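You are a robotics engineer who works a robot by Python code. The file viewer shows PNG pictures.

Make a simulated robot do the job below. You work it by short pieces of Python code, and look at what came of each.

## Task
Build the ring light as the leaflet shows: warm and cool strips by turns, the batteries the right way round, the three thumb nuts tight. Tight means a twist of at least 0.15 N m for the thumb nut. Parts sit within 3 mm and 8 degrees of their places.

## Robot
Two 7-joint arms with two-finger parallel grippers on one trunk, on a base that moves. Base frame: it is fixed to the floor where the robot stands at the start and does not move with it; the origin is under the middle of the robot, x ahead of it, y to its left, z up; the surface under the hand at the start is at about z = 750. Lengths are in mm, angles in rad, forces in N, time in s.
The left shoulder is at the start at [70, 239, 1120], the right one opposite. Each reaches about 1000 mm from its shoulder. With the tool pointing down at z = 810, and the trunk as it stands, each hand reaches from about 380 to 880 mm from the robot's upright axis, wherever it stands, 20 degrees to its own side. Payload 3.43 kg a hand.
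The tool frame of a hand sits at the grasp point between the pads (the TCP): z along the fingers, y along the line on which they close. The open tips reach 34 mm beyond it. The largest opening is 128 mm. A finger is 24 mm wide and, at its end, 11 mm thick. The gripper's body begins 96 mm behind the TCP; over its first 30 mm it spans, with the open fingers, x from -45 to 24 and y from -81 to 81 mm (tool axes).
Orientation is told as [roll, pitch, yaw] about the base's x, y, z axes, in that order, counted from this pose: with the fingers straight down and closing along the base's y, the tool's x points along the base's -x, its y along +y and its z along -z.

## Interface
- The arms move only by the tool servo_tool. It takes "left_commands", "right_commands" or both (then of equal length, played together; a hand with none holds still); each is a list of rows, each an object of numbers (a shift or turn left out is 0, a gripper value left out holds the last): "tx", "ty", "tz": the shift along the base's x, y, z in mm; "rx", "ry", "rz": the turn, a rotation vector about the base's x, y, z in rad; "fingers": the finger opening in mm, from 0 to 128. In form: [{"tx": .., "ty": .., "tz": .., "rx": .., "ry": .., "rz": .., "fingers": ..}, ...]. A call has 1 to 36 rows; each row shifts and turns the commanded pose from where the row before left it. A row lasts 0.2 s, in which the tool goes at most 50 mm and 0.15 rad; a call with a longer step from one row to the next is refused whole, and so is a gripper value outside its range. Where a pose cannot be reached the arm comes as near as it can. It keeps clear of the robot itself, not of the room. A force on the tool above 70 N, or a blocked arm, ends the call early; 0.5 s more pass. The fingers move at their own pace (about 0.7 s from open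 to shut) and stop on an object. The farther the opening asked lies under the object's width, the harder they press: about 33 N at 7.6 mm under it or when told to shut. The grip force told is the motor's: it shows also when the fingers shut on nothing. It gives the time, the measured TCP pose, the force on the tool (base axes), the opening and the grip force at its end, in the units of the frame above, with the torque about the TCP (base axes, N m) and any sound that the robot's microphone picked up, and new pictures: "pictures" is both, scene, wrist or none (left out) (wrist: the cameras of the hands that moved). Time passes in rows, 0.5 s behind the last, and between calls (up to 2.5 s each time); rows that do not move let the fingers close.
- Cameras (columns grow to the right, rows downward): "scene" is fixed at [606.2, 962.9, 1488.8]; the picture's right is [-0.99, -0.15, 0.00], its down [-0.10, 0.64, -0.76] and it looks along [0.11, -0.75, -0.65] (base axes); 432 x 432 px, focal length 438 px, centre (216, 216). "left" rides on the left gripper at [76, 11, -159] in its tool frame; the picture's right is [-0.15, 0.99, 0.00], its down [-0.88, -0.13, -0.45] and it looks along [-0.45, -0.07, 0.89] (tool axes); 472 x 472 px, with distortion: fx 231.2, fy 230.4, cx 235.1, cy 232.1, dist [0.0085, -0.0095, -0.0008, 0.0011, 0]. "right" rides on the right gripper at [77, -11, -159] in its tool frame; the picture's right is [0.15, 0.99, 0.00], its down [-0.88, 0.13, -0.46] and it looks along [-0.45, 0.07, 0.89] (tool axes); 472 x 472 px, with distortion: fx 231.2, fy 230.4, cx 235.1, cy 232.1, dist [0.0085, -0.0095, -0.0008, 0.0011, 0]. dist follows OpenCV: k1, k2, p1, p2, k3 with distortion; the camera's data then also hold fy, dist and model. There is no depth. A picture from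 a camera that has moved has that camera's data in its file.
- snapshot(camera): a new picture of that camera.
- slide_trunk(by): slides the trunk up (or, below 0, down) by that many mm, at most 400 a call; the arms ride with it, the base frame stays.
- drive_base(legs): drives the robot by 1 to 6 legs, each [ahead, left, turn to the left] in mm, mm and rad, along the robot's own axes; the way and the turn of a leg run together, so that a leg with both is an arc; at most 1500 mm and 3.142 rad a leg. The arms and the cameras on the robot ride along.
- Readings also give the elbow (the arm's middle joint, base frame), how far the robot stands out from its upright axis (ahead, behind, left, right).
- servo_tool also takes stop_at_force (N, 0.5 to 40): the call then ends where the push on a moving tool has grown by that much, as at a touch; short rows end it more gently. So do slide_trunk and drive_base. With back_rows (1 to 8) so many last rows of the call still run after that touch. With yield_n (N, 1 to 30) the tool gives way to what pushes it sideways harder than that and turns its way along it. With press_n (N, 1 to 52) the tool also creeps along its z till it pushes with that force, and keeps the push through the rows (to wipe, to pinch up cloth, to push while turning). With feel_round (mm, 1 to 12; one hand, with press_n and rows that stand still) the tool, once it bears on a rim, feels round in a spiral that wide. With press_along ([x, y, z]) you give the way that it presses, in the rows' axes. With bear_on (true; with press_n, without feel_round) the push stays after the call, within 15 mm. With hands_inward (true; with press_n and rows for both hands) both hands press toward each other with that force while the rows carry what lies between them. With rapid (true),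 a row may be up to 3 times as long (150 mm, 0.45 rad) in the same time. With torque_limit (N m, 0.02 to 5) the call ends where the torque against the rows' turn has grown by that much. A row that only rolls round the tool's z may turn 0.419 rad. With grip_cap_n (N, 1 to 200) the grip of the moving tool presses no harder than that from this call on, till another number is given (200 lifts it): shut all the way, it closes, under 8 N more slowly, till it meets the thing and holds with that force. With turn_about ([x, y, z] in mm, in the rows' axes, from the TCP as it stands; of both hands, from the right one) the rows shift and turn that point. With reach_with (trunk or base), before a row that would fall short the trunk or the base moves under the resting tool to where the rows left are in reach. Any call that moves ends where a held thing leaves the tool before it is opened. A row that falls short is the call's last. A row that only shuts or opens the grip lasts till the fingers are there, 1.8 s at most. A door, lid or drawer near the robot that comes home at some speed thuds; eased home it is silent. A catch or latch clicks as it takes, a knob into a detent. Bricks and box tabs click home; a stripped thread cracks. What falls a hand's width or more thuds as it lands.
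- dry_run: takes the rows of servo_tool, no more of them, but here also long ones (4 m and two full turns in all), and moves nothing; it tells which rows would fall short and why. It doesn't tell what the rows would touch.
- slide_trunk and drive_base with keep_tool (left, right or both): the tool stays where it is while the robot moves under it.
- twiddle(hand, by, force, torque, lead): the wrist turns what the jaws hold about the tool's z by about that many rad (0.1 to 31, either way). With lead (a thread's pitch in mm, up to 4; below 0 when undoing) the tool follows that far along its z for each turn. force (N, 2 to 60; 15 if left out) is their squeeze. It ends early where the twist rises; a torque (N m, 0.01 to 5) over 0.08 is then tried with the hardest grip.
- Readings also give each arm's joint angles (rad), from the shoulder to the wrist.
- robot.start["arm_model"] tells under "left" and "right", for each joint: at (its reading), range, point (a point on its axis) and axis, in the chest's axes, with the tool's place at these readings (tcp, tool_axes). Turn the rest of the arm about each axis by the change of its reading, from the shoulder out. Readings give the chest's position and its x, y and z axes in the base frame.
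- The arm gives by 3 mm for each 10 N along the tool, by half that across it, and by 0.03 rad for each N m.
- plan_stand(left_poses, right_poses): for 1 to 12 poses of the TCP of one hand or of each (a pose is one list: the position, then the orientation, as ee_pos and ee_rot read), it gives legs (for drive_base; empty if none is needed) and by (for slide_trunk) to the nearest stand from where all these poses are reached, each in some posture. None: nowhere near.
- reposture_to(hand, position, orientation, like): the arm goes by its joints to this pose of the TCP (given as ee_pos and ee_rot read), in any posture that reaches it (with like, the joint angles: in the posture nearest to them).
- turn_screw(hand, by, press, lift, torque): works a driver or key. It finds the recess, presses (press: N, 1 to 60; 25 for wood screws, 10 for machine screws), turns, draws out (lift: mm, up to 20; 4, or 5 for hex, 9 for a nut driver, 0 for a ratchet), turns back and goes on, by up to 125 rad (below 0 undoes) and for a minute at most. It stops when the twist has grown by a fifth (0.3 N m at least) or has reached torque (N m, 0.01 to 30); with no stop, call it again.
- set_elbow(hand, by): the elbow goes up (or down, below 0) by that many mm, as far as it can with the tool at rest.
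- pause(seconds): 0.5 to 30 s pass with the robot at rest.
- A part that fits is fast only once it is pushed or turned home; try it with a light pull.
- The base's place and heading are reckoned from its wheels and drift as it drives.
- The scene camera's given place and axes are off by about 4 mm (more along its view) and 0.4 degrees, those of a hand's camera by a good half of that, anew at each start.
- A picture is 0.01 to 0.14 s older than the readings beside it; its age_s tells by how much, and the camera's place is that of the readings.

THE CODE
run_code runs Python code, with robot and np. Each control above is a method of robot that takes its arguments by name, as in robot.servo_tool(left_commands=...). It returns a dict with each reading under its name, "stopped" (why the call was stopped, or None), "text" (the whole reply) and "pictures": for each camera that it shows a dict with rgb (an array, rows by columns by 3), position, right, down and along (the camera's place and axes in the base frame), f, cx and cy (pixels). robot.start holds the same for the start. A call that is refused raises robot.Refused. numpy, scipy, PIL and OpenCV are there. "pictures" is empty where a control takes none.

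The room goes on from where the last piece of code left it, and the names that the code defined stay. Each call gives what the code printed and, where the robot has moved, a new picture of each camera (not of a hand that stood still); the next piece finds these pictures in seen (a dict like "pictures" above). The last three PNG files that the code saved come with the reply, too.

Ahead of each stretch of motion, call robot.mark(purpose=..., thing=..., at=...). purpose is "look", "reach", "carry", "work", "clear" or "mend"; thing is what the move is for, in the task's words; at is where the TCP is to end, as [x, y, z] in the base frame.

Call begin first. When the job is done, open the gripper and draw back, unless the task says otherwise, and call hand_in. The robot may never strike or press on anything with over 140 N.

Request:
begin()

```text
The code runs in /workdir/runs/start0.
time: 0.0
left_ee_pos: [431.1, 500.4, 1007.8]
left_ee_rot: [-0.002, 0.0, 0.002]
left_force: [0.3, 0.5, -0.3]
left_moment: [0.03, 0.0, 0.02]
left_grip_width: 128.2
left_grasp_force: 0.0
left_joint angles: [-0.14, 1.902, 0.237, 2.051, 1.901, -1.496, 0.532]
left_elbow: [121.8, 643.3, 1256.2]
right_ee_pos: [360.6, -29.7, 1076.8]
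right_ee_rot: [-0.002, 0.001, 0.001]
right_force: [-0.6, -0.7, 0.2]
right_moment: [0.03, -0.03, 0.0]
right_grip_width: 128.1
right_grasp_force: 0.1
right_joint angles: [2.061, 0.363, -1.457, 2.229, -1.035, 1.511, -1.265]
right_elbow: [427.0, -362.7, 1314.5]
trunk travel left (down, up): [-600.0, 340.0]
robot x, y, heading: [4.0, -1.9, 0.004]
stands out: [518.0, 299.0, 728.0, 429.0]
chest position: [4.1, 1.4, 1119.6]
chest axes: [[1.0, 0.0, -0.0029], [0.0, 1.0, -0.0017], [0.0029, 0.0017, 1.0]]
at 0 s; pictures: scene, right, left
```

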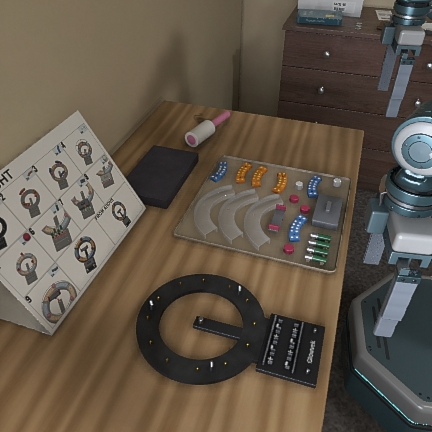

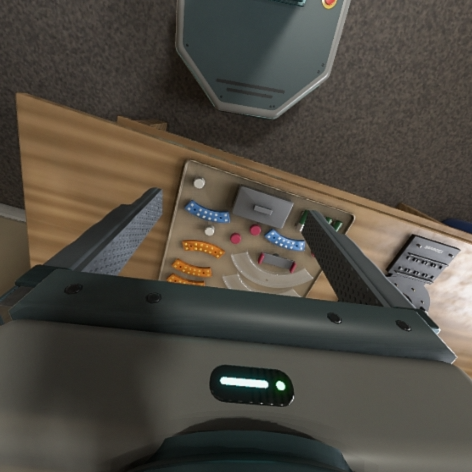

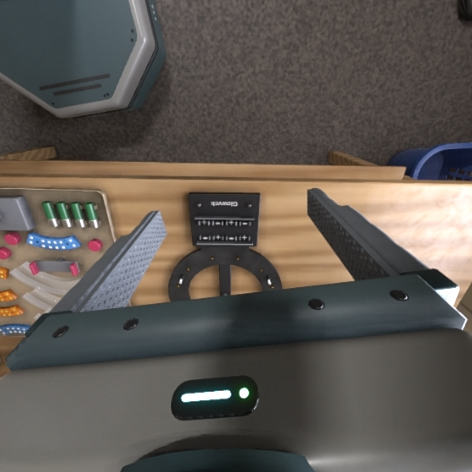

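```python
from PIL import Image
import cv2, os
print(os.getcwd())
S=robot.start
print(S.keys())
P=S['pictures']
for k in P:
    print(k,{a:(b if a!='rgb' else b.shape) for a,b in P[k].items()})
def crop(img,box,s,name):
    im=Image.fromarray(np.asarray(img).astype(np.uint8)).crop(box)
    im=im.resize((int(im.width*s),int(im.height*s)),Image.LANCZOS); im.save(name)
sc=P['scene']['rgb']
crop(sc,(0,100,160,345),5,'a.png')
crop(sc,(165,145,360,285),6,'b.png')
crop(sc,(125,260,335,400),6,'c.png')
print(S['arm_model'])
```

```text
/workdir/runs/start0
dict_keys(['stopped', 'text', 'time', 'left_ee_pos', 'left_ee_rot', 'left_force', 'left_moment', 'left_grip_width', 'left_grasp_force', 'left_joint angles', 'left_elbow', 'right_ee_pos', 'right_ee_rot', 'right_force', 'right_moment', 'right_grip_width', 'right_grasp_force', 'right_joint angles', 'right_elbow', 'trunk travel left (down, up)', 'robot x, y, heading', 'stands out', 'chest position', 'chest axes', 'pictures', 'arm_model'])
scene {'position': array([ 606.2,  962.9, 1488.8]), 'right': array([-0.9889, -0.1483,  0.    ]), 'down': array([-0.0961,  0.6409, -0.7616]), 'along': array([ 0.1129, -0.7532, -0.6481]), 'f': 437.6, 'cx': 216.0, 'cy': 216.0, 'age_s': 0.029, 'rgb': (432, 432, 3)}
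right {'position': array([ 282.8,  -39.9, 1237.5]), 'right': array([-1.459e-01,  9.893e-01, -9.000e-04]), 'down': array([0.8811, 0.1304, 0.4546]), 'along': array([ 0.4499,  0.0655, -0.8906]), 'f': 231.2, 'cx': 235.1, 'cy': 232.1, 'fy': 230.4, 'dist': array([ 0.0085, -0.0095, -0.0008,  0.0011,  0.    ]), 'model': 'radial', 'age_s': 0.027, 'rgb': (472, 472, 3)}
left {'position': array([ 353.9,  511. , 1167.5]), 'right': array([1.452e-01, 9.894e-01, 3.000e-04]), 'down': array([ 0.8803, -0.1294,  0.4563]), 'along': array([ 0.4516, -0.066 , -0.8898]), 'f': 231.2, 'cx': 235.1, 'cy': 232.1, 'fy': 230.4, 'dist': array([ 0.0085, -0.0095, -0.0008,  0.0011,  0.    ]), 'model': 'radial', 'age_s': 0.046, 'rgb': (472, 472, 3)}
{'left': {'at': [-0.1398, 1.90189, 0.23789, 2.05076, 1.90084, -1.49627, 0.53163], 'range': [[-1.15192, 2.96706], [-0.40143, 2.56563], [-2.56563, 2.56563], [0.03491, 2.51327], [-2.86234, 2.86234], [-2.00713, 2.00713], [-3.00197, 3.00197]], 'point': [[66.7, 161.4, 0.8], [66.7, 237.6, 0.9], [72.4, 359.1, 42.5], [118.1, 640.0, 142.4], [227.0, 611.9, 145.5], [424.0, 496.4, 129.1], [424.3, 496.5, 74.1]], 'axis': [[0.0, -1.0, -0.0017], [0.9906, 0.0002, -0.1364], [-0.0443, -0.9452, -0.3236], [0.1081, 0.3175, -0.9421], [-0.8605, 0.5044, 0.0713], [-0.506, -0.8625, -0.0047], [-0.0051, -0.0024, 1.0]], 'slides': [False, False, False, False, False, False, False], 'tcp': [425.2, 497.0, -106.8], 'tool_axes': [[-1.0, -0.001, -0.0051], [-0.001, 1.0, 0.0024], [0.0051, 0.0024, -1.0]]}, 'right': {'at': [2.06193, 0.36338, -1.457, 2.22879, -1.03428, 1.51215, -1.26536], 'range': [[-1.15192, 2.96706], [-0.40143, 2.56563], [-2.56563, 2.56563], [0.03491, 2.51327], [-2.86234, 2.86234], [-2.00713, 2.00713], [-3.00197, 3.00197]], 'point': [[66.7, -165.1, 0.3], [66.7, -241.3, 0.2], [172.5, -287.1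, 57.1], [427.6, -363.6, 198.6], [421.7, -251.7, 209.2], [353.1, -33.7, 195.9], [353.3, -33.6, 140.9]], 'axis': [[0.0, -1.0, -0.0017], [0.4743, 0.0015, -0.8804], [0.8229, -0.3561, 0.4427], [-0.5068, -0.1076, 0.8553], [-0.2999, 0.9522, -0.0578], [-0.9537, -0.3006, -0.0054], [0.0049, 0.0023, -1.0]], 'slides': [False, False, False, False, False, False, False], 'tcp': [354.2, -33.2, -40.1], 'tool_axes': [[-1.0, 0.0, -0.0049], [0.0, 1.0, 0.0023], [0.0049, 0.0023, -1.0]]}}
at 0 s; pictures: a.png, b.png, c.png
```

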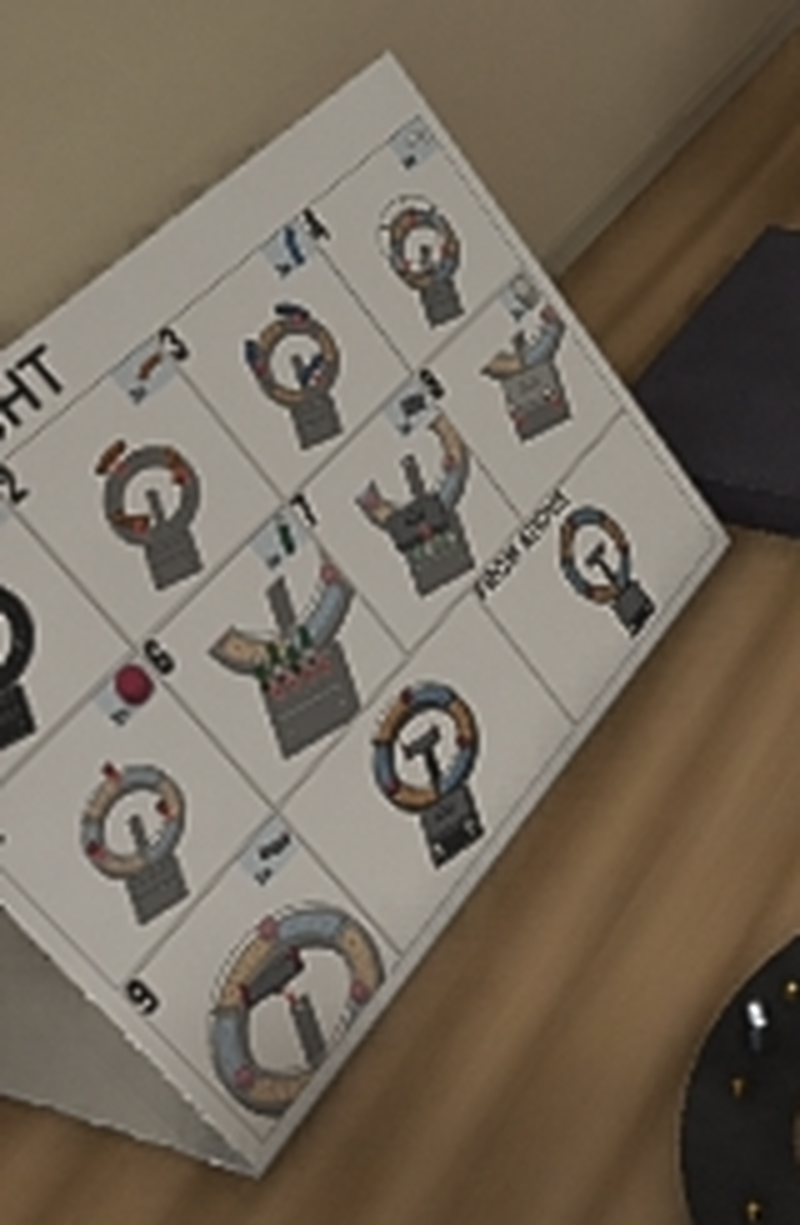

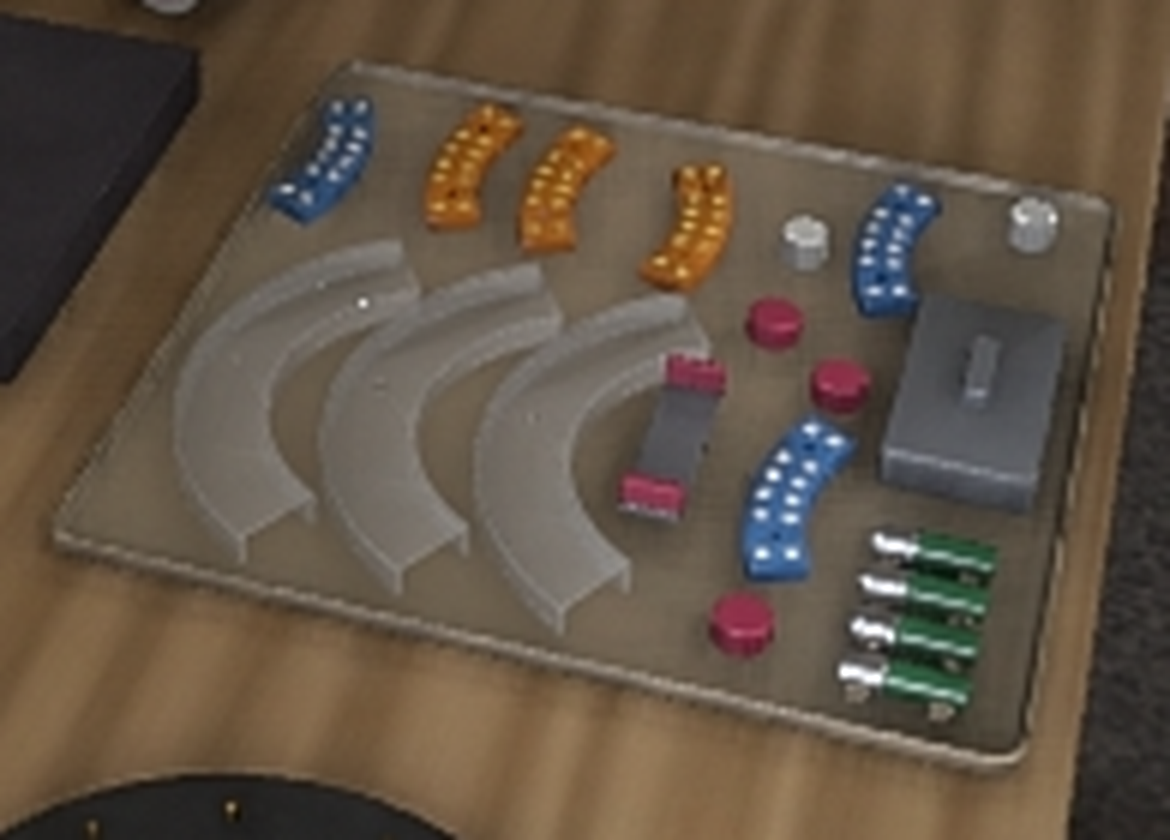

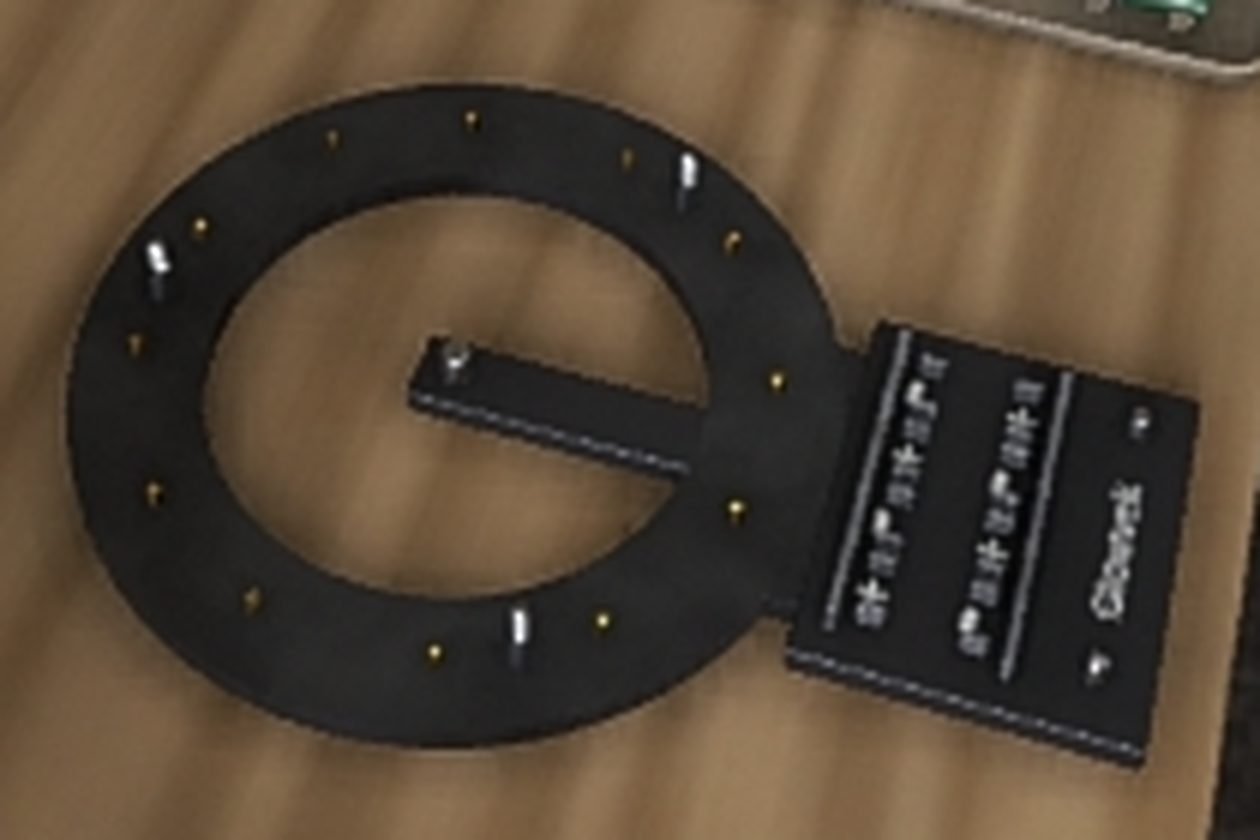

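```python
from scipy.spatial.transform import Rotation as Rot
def proj(cam,X):
    X=np.asarray(X,float); d=X-cam['position']
    x=d@cam['right']; y=d@cam['down']; z=d@cam['along']
    x=x/z; y=y/z
    if 'dist' in cam:
        k1,k2,p1,p2,k3=cam['dist']; r2=x*x+y*y
        f=1+k1*r2+k2*r2*r2+k3*r2**3
        x,y=x*f+2*p1*x*y+p2*(r2+2*x*x), y*f+p1*(r2+2*y*y)+2*p2*x*y
    return np.stack([cam['f']*x+cam['cx'],cam.get('fy',cam['f'])*y+cam['cy']],-1)
def ray(cam,uv):
    u,v=uv
    x=(u-cam['cx'])/cam['f']; y=(v-cam['cy'])/cam.get('fy',cam['f'])
    if 'dist' in cam:
        k1,k2,p1,p2,k3=cam['dist']; x0,y0=x,y
        for i in range(10):
            r2=x*x+y*y; f=1+k1*r2+k2*r2*r2+k3*r2**3
            x=(x0-(2*p1*x*y+p2*(r2+2*x*x)))/f; y=(y0-(p1*(r2+2*y*y)+2*p2*x*y))/f
    d=x*cam['right']+y*cam['down']+cam['along']
    return d/np.linalg.norm(d)
def onz(cam,uv,z):
    d=ray(cam,uv); return cam['position']+d*(z-cam['position'][2])/d[2]
def tri(obs):
    A=np.zeros((3,3));b=np.zeros(3)
    for cam,uv in obs:
        d=ray(cam,uv); M=np.eye(3)-np.outer(d,d); A+=M; b+=M@cam['position']
    X=np.linalg.solve(A,b)
    return X,[np.round(proj(c,X)-np.array(uv),2) for c,uv in obs]
def ortho(cam,x0,x1,y0,y1,z,s,name=None,grid=20,gain=1.0,pts=None):
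    # picture: up=+x, right=-y
    W=int((y1-y0)*s);H=int((x1-x0)*s)
    jj,ii=np.meshgrid(np.arange(W),np.arange(H))
    X=np.stack([x1-ii/s,y1-jj/s,np.full(ii.shape,z,float)],-1)
    uv=proj(cam,X).astype(np.float32)
    im=cv2.remap(np.asarray(cam['rgb']).astype(np.uint8),uv[...,0],uv[...,1],cv2.INTER_CUBIC)
    if gain!=1: im=(255*(im/255.)**(1/gain)).astype(np.uint8)
    im=np.ascontiguousarray(im)
    if grid:
        for x in np.arange(np.ceil(x0/grid)*grid,x1,grid):
            i=int(round((x1-x)*s)); cv2.line(im,(0,i),(10,i),(255,255,0),1); cv2.putText(im,str(int(x)),(12,i+4),0,0.4,(255,255,0),1)
            for y in np.arange(np.ceil(y0/grid)*grid,y1,grid):
                j=int(round((y1-y)*s)); cv2.circle(im,(j,i),1,(0,255,255),-1)
        for y in np.arange(np.ceil(y0/grid)*grid,y1,grid):
            j=int(round((y1-y)*s)); cv2.line(im,(j,0),(j,10),(255,255,0),1); cv2.putText(im,str(int(y)),(j-12,22),0,0.4,(255,255,0),1)
    if pts is not None:
        for p in pts: cv2.drawMarker(im,(int(round((y1-p[1])*s)),int(round((x1-p[0])*s))),(255,0,0),cv2.MARKER_CROSS,9,1)
    if name: Image.fromarray(im).save(name)
    return im
ortho(P['scene'],400,1100,-250,700,750,1.3,'a.png',50)
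ortho(P['left'],400,800,-100,600,755,1.8,'b.png',50)
ortho(P['right'],400,800,-250,500,755,1.8,'c.png',50);
```

```text
at 0 s; pictures: a.png, b.png, c.png
```

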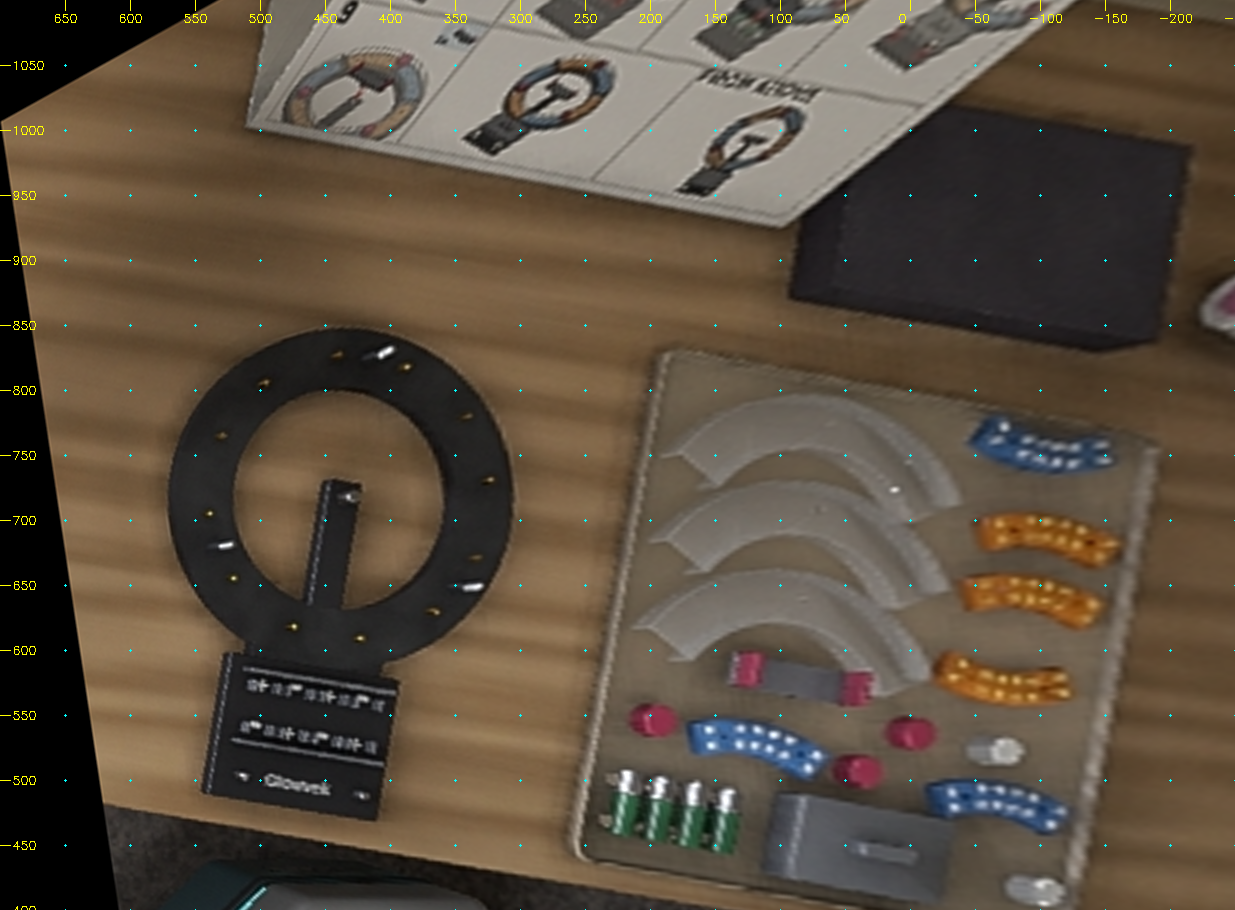

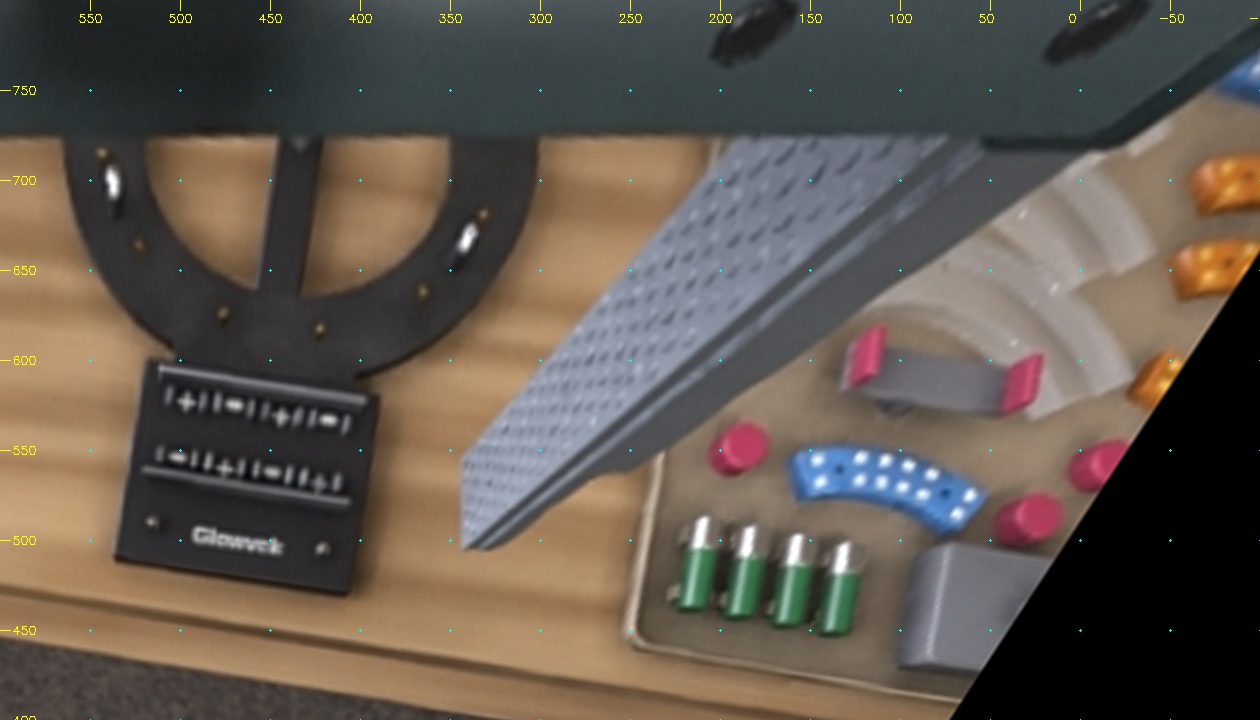

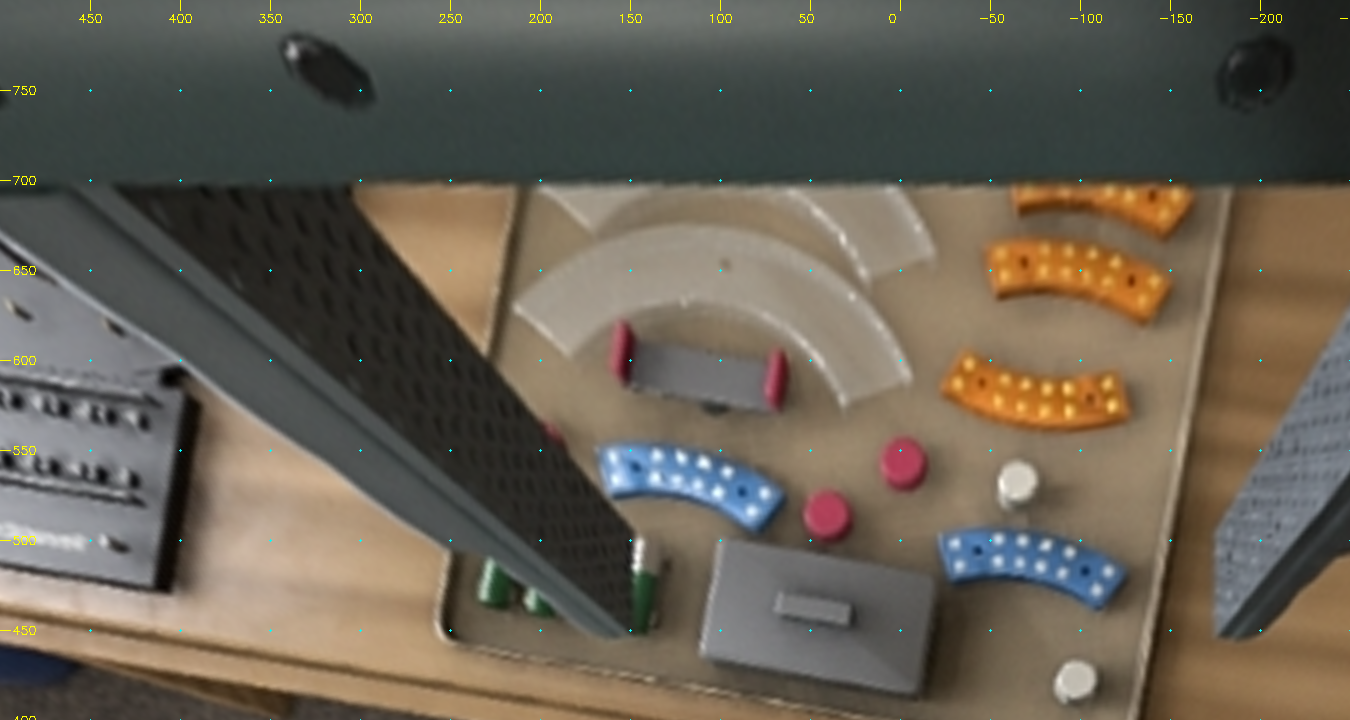

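```python
def snap(c,n=1):
    ims=[]
    for i in range(n):
        r=robot.snapshot(camera=c); p=r['pictures'][c]; ims.append(np.asarray(p['rgb']).astype(float))
    p=dict(p); p['rgb']=np.mean(ims,0); p['std']=np.std(ims,0).mean()
    return p
r=robot.snapshot(camera='scene'); print(r.keys()); print(r['text'])
SC0=snap('scene',8); print(SC0['std'])
bl=onz(SC0,(51.5,335),750); br=onz(SC0,(145.5,208.3),750); print(bl,br,np.linalg.norm(bl-br))
ex=(br-bl)/np.linalg.norm(br-bl)
d=ray(SC0,(77.7,110)); t=((br-SC0['position'])@ex)/(d@ex); tr=SC0['position']+t*d; print(tr,np.linalg.norm(tr-br))
ey=(tr-br)/np.linalg.norm(tr-br); print(ex,ey)
LF=(bl,ex,ey,np.linalg.norm(br-bl),np.linalg.norm(tr-br))
def leaf(cam,u0,u1,v0,v1,s,name,gain=1):
    bl,ex,ey,_,_=LF
    jj,ii=np.meshgrid(np.arange(int((u1-u0)*s)),np.arange(int((v1-v0)*s)))
    X=bl+(u0+jj/s)[...,None]*ex+(v1-ii/s)[...,None]*ey
    uv=proj(cam,X).astype(np.float32)
    im=cv2.remap(np.asarray(cam['rgb']).astype(np.float32),uv[...,0],uv[...,1],cv2.INTER_LANCZOS4)
    Image.fromarray(np.clip(im*gain,0,255).astype(np.uint8)).save(name)
leaf(SC0,-10,440,-10,330,3,'a.png',1.5)
```

```text
dict_keys(['stopped', 'text', 'taken', 'pictures'])
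taken
0.6907315407369691
[1002.29769323  510.94465479  750.        ] [925.03428239 100.84655875 750.        ] 417.3129317862317
[1069.31797158   73.66318467 1010.29845996] 298.85114530810347
[-0.18514502 -0.98271121  0.        ] [ 0.4827945  -0.09095958  0.87099703]
at 0 s; pictures: a.png
```

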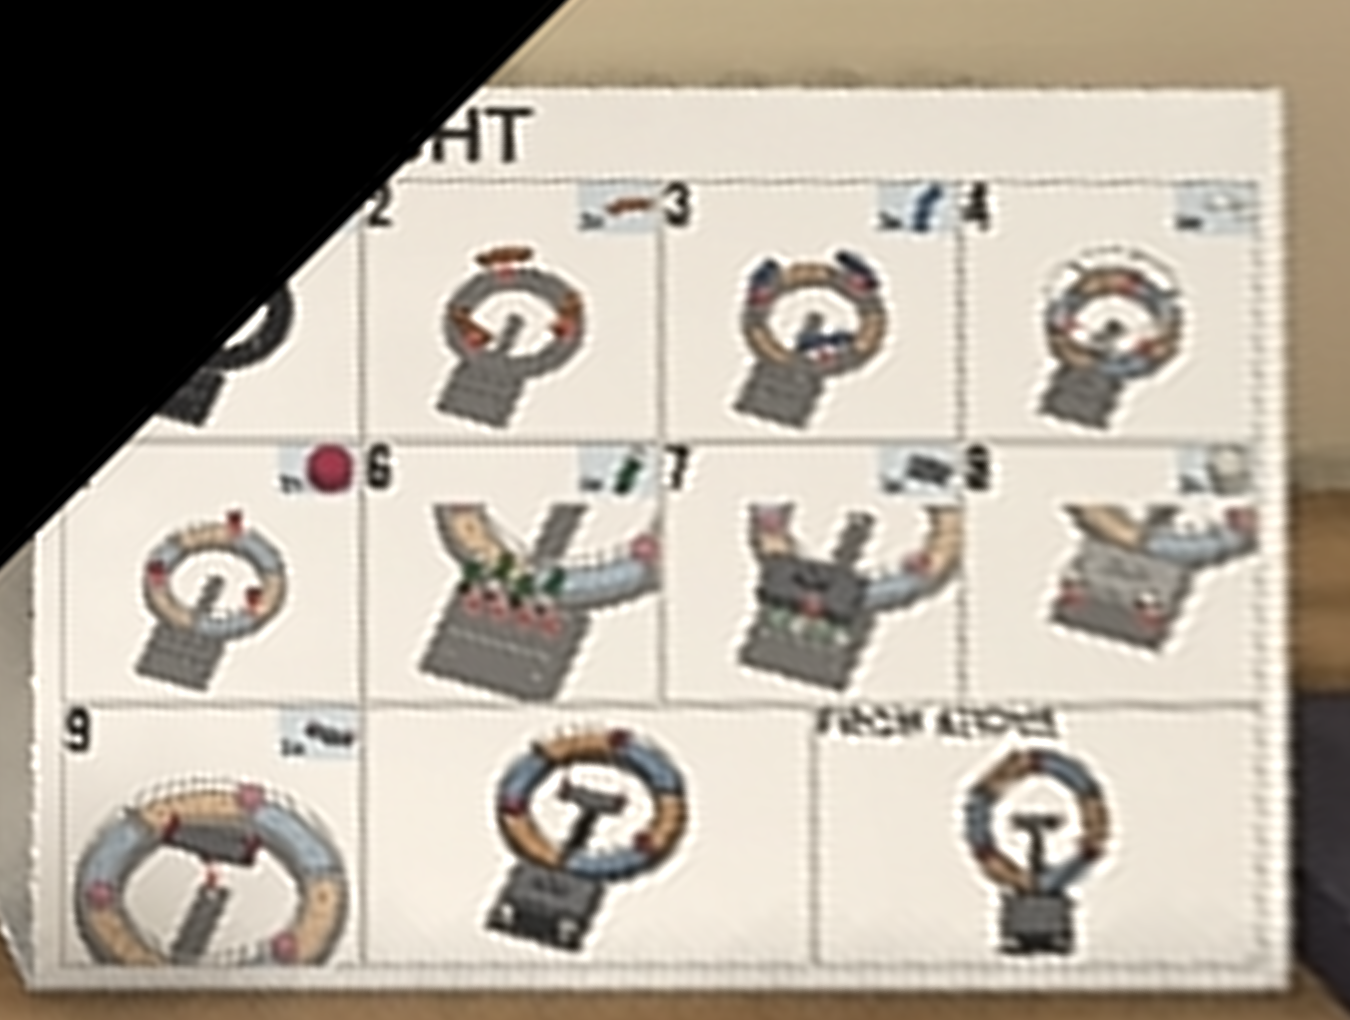

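```python
R0=np.diag([-1.,1.,-1.])
def Rof(rpy): return Rot.from_euler('xyz',rpy).as_matrix()@R0
def rpyof(R): return Rot.from_matrix(R@R0.T).as_euler('xyz')
poses=[[825,412,800,0,0,0],[760,-100,785,0,0,1.4],[415,-95,790,0,0,-0.17],[500,500,800,0,0,-0.17],[780,90,800,0,0,1.4],[810,470,790,0,0,-1.2],[760,-100,860,0,0,1.4],[825,412,880,0,0,0]]
r=robot.plan_stand(left_poses=poses); print(r['text'])
for k in ['left','right']:
    c=P[k]; R=Rof(S[k+'_ee_rot']); p=np.array(S[k+'_ee_pos'])
    print(k,R.T@(c['position']-p),R.T@c['right'],R.T@c['down'],R.T@c['along'])
L0=snap('left',4); Rr0=snap('right',4)
crop(L0['rgb'],(150,170,310,310),7,'a.png')
crop(Rr0['rgb'],(160,150,360,300),6,'b.png')
crop(L0['rgb'],(0,180,130,345),7,'c.png')
```

```text
legs: [[150.0, 0.0, 0.0], [0.0, 0.0, -0.262]]
by: 0.0
left [  77.17864561   10.4349574  -159.72118934] [-0.14717851  0.98910504 -0.00227821] [-0.88003944 -0.13207268 -0.45603677] [-0.4514671  -0.06512333  0.88993203]
right [  77.97082217  -10.44341867 -160.60154388] [ 1.44909655e-01  9.89445516e-01 -9.33981428e-04] [-0.88077492  0.12860761 -0.45573913] [-0.45085565  0.06683024  0.89001771]
at 0 s; pictures: scene, a.png, b.png, c.png
```

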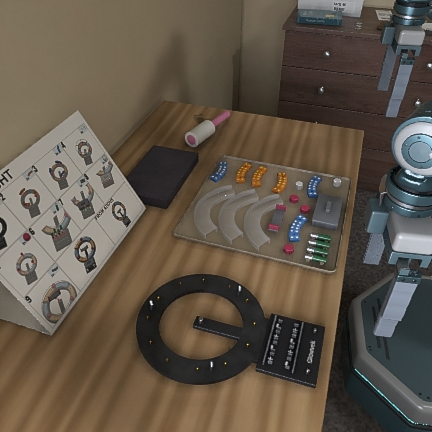

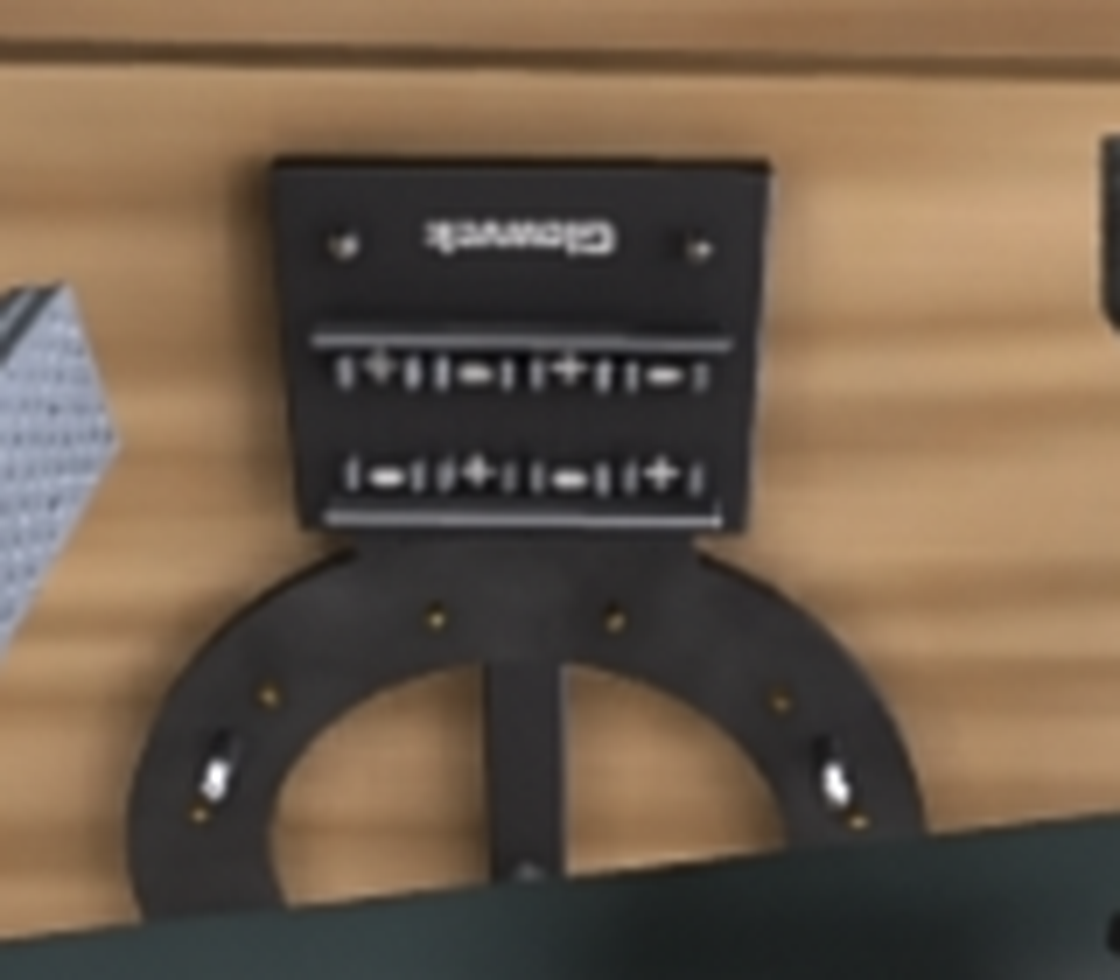

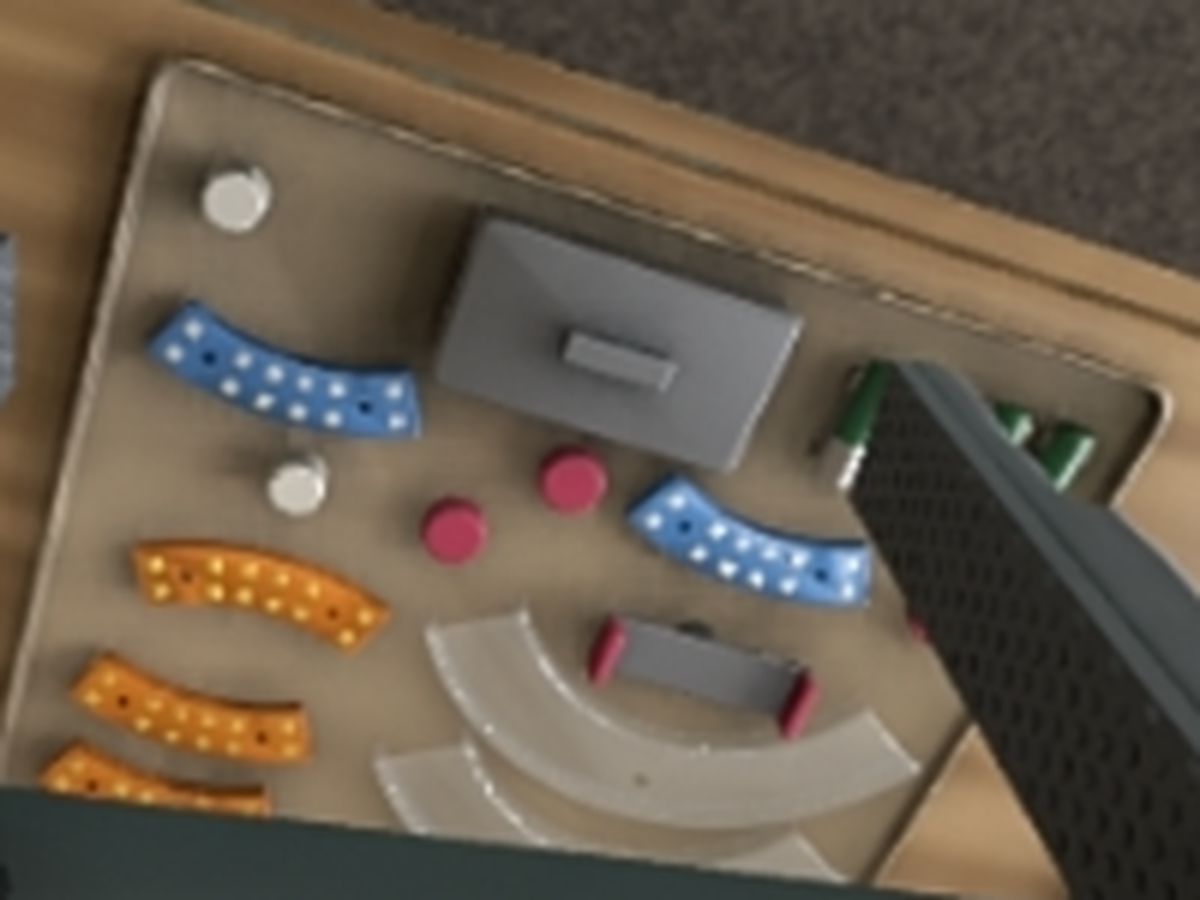

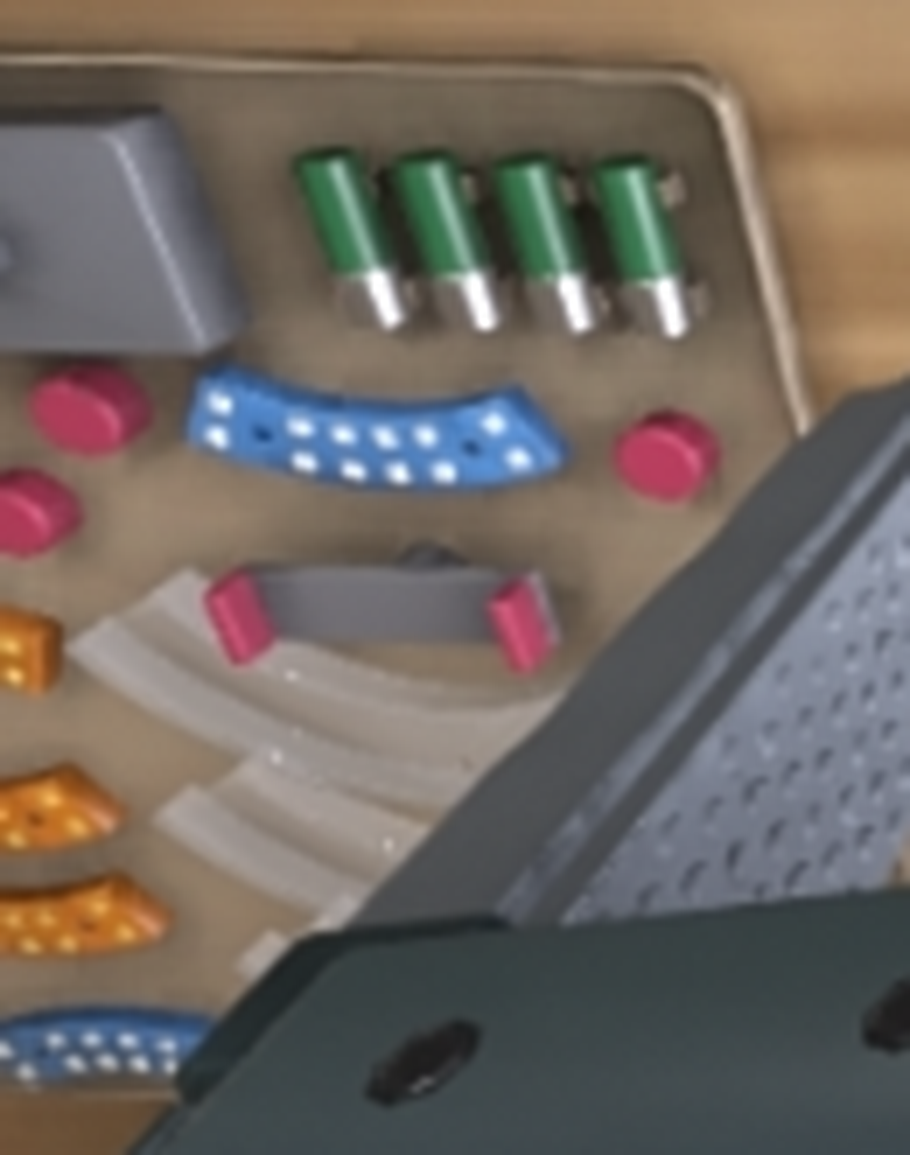

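```python
AM=S['arm_model']
from scipy.optimize import least_squares
def fk(q,side='left',full=False):
    m=AM[side]; R=np.eye(3); t=np.zeros(3); pts=[]
    for i in range(7):
        a=np.array(m['axis'][i]);a=a/np.linalg.norm(a); p=np.array(m['point'][i])
        pts.append(R@p+t)
        Ri=Rot.from_rotvec(a*(q[i]-m['at'][i])).as_matrix()
        t=R@(p-Ri@p)+t; R=R@Ri
    pos=R@np.array(m['tcp'])+t; Rt=R@np.array(m['tool_axes']).T
    return (pos,Rt,pts) if full else (pos,Rt)
def ik(p,R,q0,chest,heading,side='left'):
    Rc=Rot.from_euler('z',heading).as_matrix(); pl=Rc.T@(np.array(p)-chest); Rl=Rc.T@R
    rg=np.array(AM[side]['range'])
    def f(q):
        a,b=fk(q,side); return np.r_[(a-pl),300*Rot.from_matrix(b@Rl.T).as_rotvec(),0.5*(q-q0)]
    s=least_squares(f,np.clip(q0,rg[:,0]+1e-3,rg[:,1]-1e-3),bounds=(rg[:,0],rg[:,1]))
    return s.x,np.linalg.norm(s.fun[:6])
q0=np.array(AM['left']['at'])
for base in [(60,35),(100,20)]:
  print(base)
  for p in [[825,412,800],[760,-100,785],[415,-95,790],[500,500,800],[780,90,800],[690,-100,785],[580,-70,785],[700,330,790],[700,540,790],[480,180,790]]:
    q,e=ik(p,Rof([0,0,0]),q0,np.array([base[0],base[1],1120.]),-0.17)
    print(p,np.round(q,2),round(e,1))
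```

```text
(60, 35)
[825, 412, 800] [-1.15  2.57  0.2   1.19  2.58 -0.84  0.11] 8.5
[760, -100, 785] [-1.15  2.57  0.89  1.87  1.76 -0.72  1.31] 220.4
[415, -95, 790] [-1.15  2.57  0.97  2.44  1.49 -0.77  1.96] 193.5
[500, 500, 800] [-0.54  1.3   0.48  2.18  1.34 -1.64  0.63] 0.0
[780, 90, 800] [-1.15  2.57  0.76  1.7   1.88 -0.83  1.06] 95.3
[690, -100, 785] [-1.15  2.57  0.9   1.98  1.71 -0.74  1.43] 202.3
[580, -70, 785] [-1.15  2.57  0.91  2.16  1.61 -0.77  1.64] 164.8
[700, 330, 790] [-1.08  2.36  0.49  1.74  1.88 -0.84  0.82] 0.0
[700, 540, 790] [-1.01  2.06  0.39  1.48  1.96 -0.95  0.29] 0.0
[480, 180, 790] [-1.15  2.52  0.66  2.43  1.28 -0.89  1.92] 0.0
(100, 20)
[825, 412, 800] [-1.15  2.37  0.45  1.32  2.19 -0.92  0.33] 0.0
[760, -100, 785] [-1.15  2.57  0.89  1.92  1.73 -0.74  1.37] 198.3
[415, -95, 790] [-1.15  2.57  0.97  2.51  1.45 -0.77  2.05] 191.5
[500, 500, 800] [-0.    1.98 -0.68  2.24  1.5  -0.8   0.72] 0.0
[780, 90, 800] [-1.15  2.57  0.75  1.76  1.85 -0.84  1.13] 70.0
[690, -100, 785] [-1.15  2.57  0.9   2.04  1.68 -0.75  1.5 ] 183.7
[580, -70, 785] [-1.15  2.57  0.9   2.23  1.57 -0.78  1.72] 152.6
[700, 330, 790] [-1.03  2.28  0.45  1.88  1.77 -0.83  0.9 ] 0.0
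[700, 540, 790] [-0.88  1.96  0.3   1.6   1.85 -0.97  0.34] 0.0
[480, 180, 790] [-1.15  2.51  0.61  2.51  1.21 -0.89  2.01] 11.3
at 0 s; pictures: none, as the robot has not moved
```

```python
qr=np.array(AM['right']['at'])
qB=np.array([2.06,0.36,-1.457,2.23,-1.03,1.51,-1.27])
for seed in [np.array([1.8,0.4,-1.4,2.0,1.0,-1.5,0.5]),np.array([1.8,0.4,1.4,2.0,1.0,-1.5,0.5])]:
  print('seed',seed)
  for p in [[431,500,1008],[825,412,800],[760,-100,785],[415,-95,790],[500,500,800],[780,90,800],[690,-100,785],[580,-70,785],[700,330,790],[700,540,790],[480,180,790]]:
    q,e=ik(p,Rof([0,0,0]),seed,np.array([100,20,1120.]),-0.17)
    print(p,np.round(q,2),round(e,1),np.round(fk(q,full=True)[2][3]))
print(robot.dry_run(left_commands=[dict(tx=150,ty=-250,tz=-100),dict(tx=0,ty=-320,tz=-100)])['text'])
print(robot.dry_run(left_commands=[dict(tx=150,ty=-250,tz=-100),dict(tx=0,ty=-320,tz=-100)],right_commands=[dict(ty=-350),dict(ty=0)])['text'])
```

```text
seed [ 1.8  0.4 -1.4  2.   1.  -1.5  0.5]
[431, 500, 1008] [ 1.81  1.89 -1.31  2.36  1.88 -1.97  0.69] 0.0 [-37. 654. -15.]
[825, 412, 800] [ 1.34  1.   -1.44  1.32  1.47 -1.49  0.48] 0.0 [319. 581. -52.]
[760, -100, 785] [ 1.31  0.16 -1.39  1.26  1.28 -1.61  1.24] 0.0 [ 482.  274. -104.]
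[415, -95, 790] [ 1.21  0.09 -1.56  2.22  1.27 -1.76  2.27] 0.0 [ 469.  243. -149.]
[500, 500, 800] [ 1.49  1.78 -1.78  2.24  1.4  -1.34  0.65] 0.0 [  9. 663.  -1.]
[780, 90, 800] [ 1.34  0.56 -1.43  1.53  1.38 -1.58  1.12] 0.0 [437. 440. -80.]
[690, -100, 785] [ 1.29  0.21 -1.44  1.53  1.3  -1.63  1.46] 0.0 [ 478.  296. -110.]
[580, -70, 785] [ 1.27  0.29 -1.5   1.92  1.3  -1.65  1.78] 0.0 [ 469.  330. -118.]
[700, 330, 790] [ 1.38  1.13 -1.58  1.88  1.44 -1.42  0.93] 0.0 [275. 611. -39.]
[700, 540, 790] [ 1.4   1.39 -1.63  1.6   1.54 -1.35  0.39] 0.0 [176. 653. -19.]
[480, 180, 790] [ 1.57  0.88 -1.96  2.51  1.27 -1.34  1.84] 11.4 [363. 548. -12.]
seed [ 1.8  0.4  1.4  2.   1.  -1.5  0.5]
[431, 500, 1008] [2.55 0.04 1.85 2.36 0.85 0.77 1.38] 0.0 [311. 287. 351.]
[825, 412, 800] [1.85 0.03 2.33 1.32 1.01 0.95 2.26] 0.0 [484. 275.  96.]
[760, -100, 785] [ 1.7  -0.4   2.57  0.82  0.94  1.23  3.  ] 121.9 [468.  87.  27.]
[415, -95, 790] [ 1.9  -0.4   2.57  2.51  1.82  1.3   1.3 ] 287.2 [455.  86. 107.]
[500, 500, 800] [2.43 0.58 2.45 2.24 1.31 0.1  1.13] 0.0 [311. 488. 250.]
[780, 90, 800] [ 1.93 -0.4   2.57  1.42  1.    0.93  2.68] 34.9 [451.  86. 118.]
[690, -100, 785] [ 1.69 -0.4   2.57  0.85  0.95  1.31  3.  ] 167.6 [468.  87.  22.]
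[580, -70, 785] [ 1.87 -0.4   2.57  1.61  1.28  1.19  2.37] 233.7 [458.  86.  96.]
[700, 330, 790] [ 2.05 -0.08  2.57  1.88  1.15  0.6   2.  ] 0.0 [458. 221. 177.]
[700, 540, 790] [1.98 0.28 2.36 1.6  1.   0.74 1.86] 0.0 [448. 378. 142.]
[480, 180, 790] [ 2.02 -0.4   2.57  2.51  1.91  0.88  1.3 ] 60.3 [439.  86. 152.]
left hand would fall short: row 2 (row 2: joint 1, 2 at its end (1 is at the shoulder); short by 265.0 mm and 0.0 rad; another posture of the arm reaches the last pose; with reach_with the robot looks for a place from which the rows are in reach)
left hand would fall short: row 2 (row 2: joint 1, 2 at its end (1 is at the shoulder); short by 265.0 mm and 0.0 rad; another posture of the arm reaches the last pose; with reach_with the robot looks for a place from which the rows are in reach)
at 0 s; pictures: scene
```

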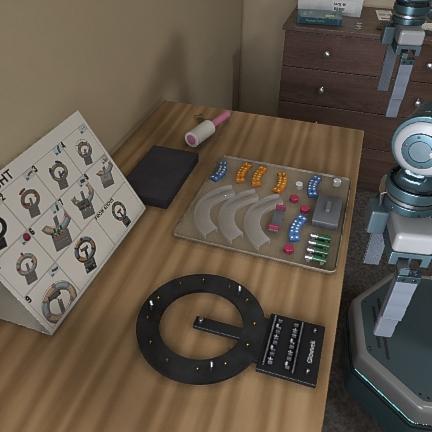

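```python
Rs=Rof(S['left_ee_rot']); ps=np.array(S['left_ee_pos']); c=P['left']
CT=Rs.T@(c['position']-ps); CR=np.stack([Rs.T@c['right'],Rs.T@c['down'],Rs.T@c['along']],1)
def simcam(p,R):
    c=dict(P['left']); c['position']=np.array(p)+R@CT; M=R@CR; c['right'],c['down'],c['along']=M[:,0],M[:,1],M[:,2]; return c
def simview(p,rpy):
    c=simcam(p,Rof(rpy)); im=np.ascontiguousarray(P['left']['rgb']).copy()
    for u in [10,110,210,310,410]:
        a=proj(c,np.array([bl+u*ex+v*ey for v in np.linspace(5,270,10)])); cv2.polylines(im,[a.astype(np.int32)],False,(255,255,0),1)
    for v in [5,95,182,270]:
        a=proj(c,np.array([bl+u*ex+v*ey for u in np.linspace(10,410,10)])); cv2.polylines(im,[a.astype(np.int32)],False,(255,255,0),1)
    return im
opts=[([930,315,990],[0,-1.15,-0.186]),([930,315,940],[0,-1.3,-0.186]),([900,320,1000],[0,-1.0,-0.186]),([950,310,960],[0,-1.25,-0.186])]
Image.fromarray(np.vstack([np.hstack([simview(*o) for o in opts[:2]]),np.hstack([simview(*o) for o in opts[2:]])])).save('a.png')
seedA=np.array([1.8,0.9,-1.4,2.0,1.3,-1.5,0.5])
nL=np.cross(ex,ey)
for p,rpy in opts:
    q,e=ik(p,Rof(rpy),seedA,np.array([50,5,1120.]),-0.17); print(np.round(q,2),e, 'tip clearance',(np.array(p)+34*Rof(rpy)[:,2]-bl)@nL)
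for p in [[825,412,800],[760,-100,785],[415,-95,790],[500,500,800],[480,180,790],[480,180,880],[600,440,1000]]:
    q,e=ik(p,Rof([0,0,0]),seedA,np.array([50,5,1120.]),-0.17); print(p,np.round(q,2),round(e,1))
```

```text
[ 1.3   1.07 -1.27  1.62  0.67 -0.7   0.87] 0.002306223636096244 tip clearance 114.33959351078839
[ 0.95  1.03 -0.99  1.62  0.31 -0.57  1.01] 0.003982828733231909 tip clearance 90.62600970794823
[ 1.44  1.11 -1.37  1.68  0.9  -0.84  0.77] 0.0014475009402696842 tip clearance 145.6463894602442
[ 1.11  1.01 -1.11  1.56  0.46 -0.6   0.93] 0.0032361510665837295 tip clearance 82.15944588010628
[825, 412, 800] [ 1.39  0.88 -1.48  1.03  1.5  -1.47  0.32] 0.0
[760, -100, 785] [ 1.38  0.14 -1.5   1.06  1.39 -1.52  1.09] 0.0
[415, -95, 790] [ 1.28  0.19 -1.58  2.16  1.3  -1.67  2.13] 0.0
[500, 500, 800] [ 1.49  1.69 -1.76  2.09  1.45 -1.34  0.59] 0.0
[480, 180, 790] [ 1.33  0.98 -1.62  2.42  1.29 -1.51  1.63] 0.0
[480, 180, 880] [ 1.57  0.99 -1.6   2.46  1.56 -1.55  1.65] 0.0
[600, 440, 1000] [ 1.75  1.4  -1.46  1.89  1.7  -1.83  0.69] 0.0
at 0 s; pictures: a.png
```

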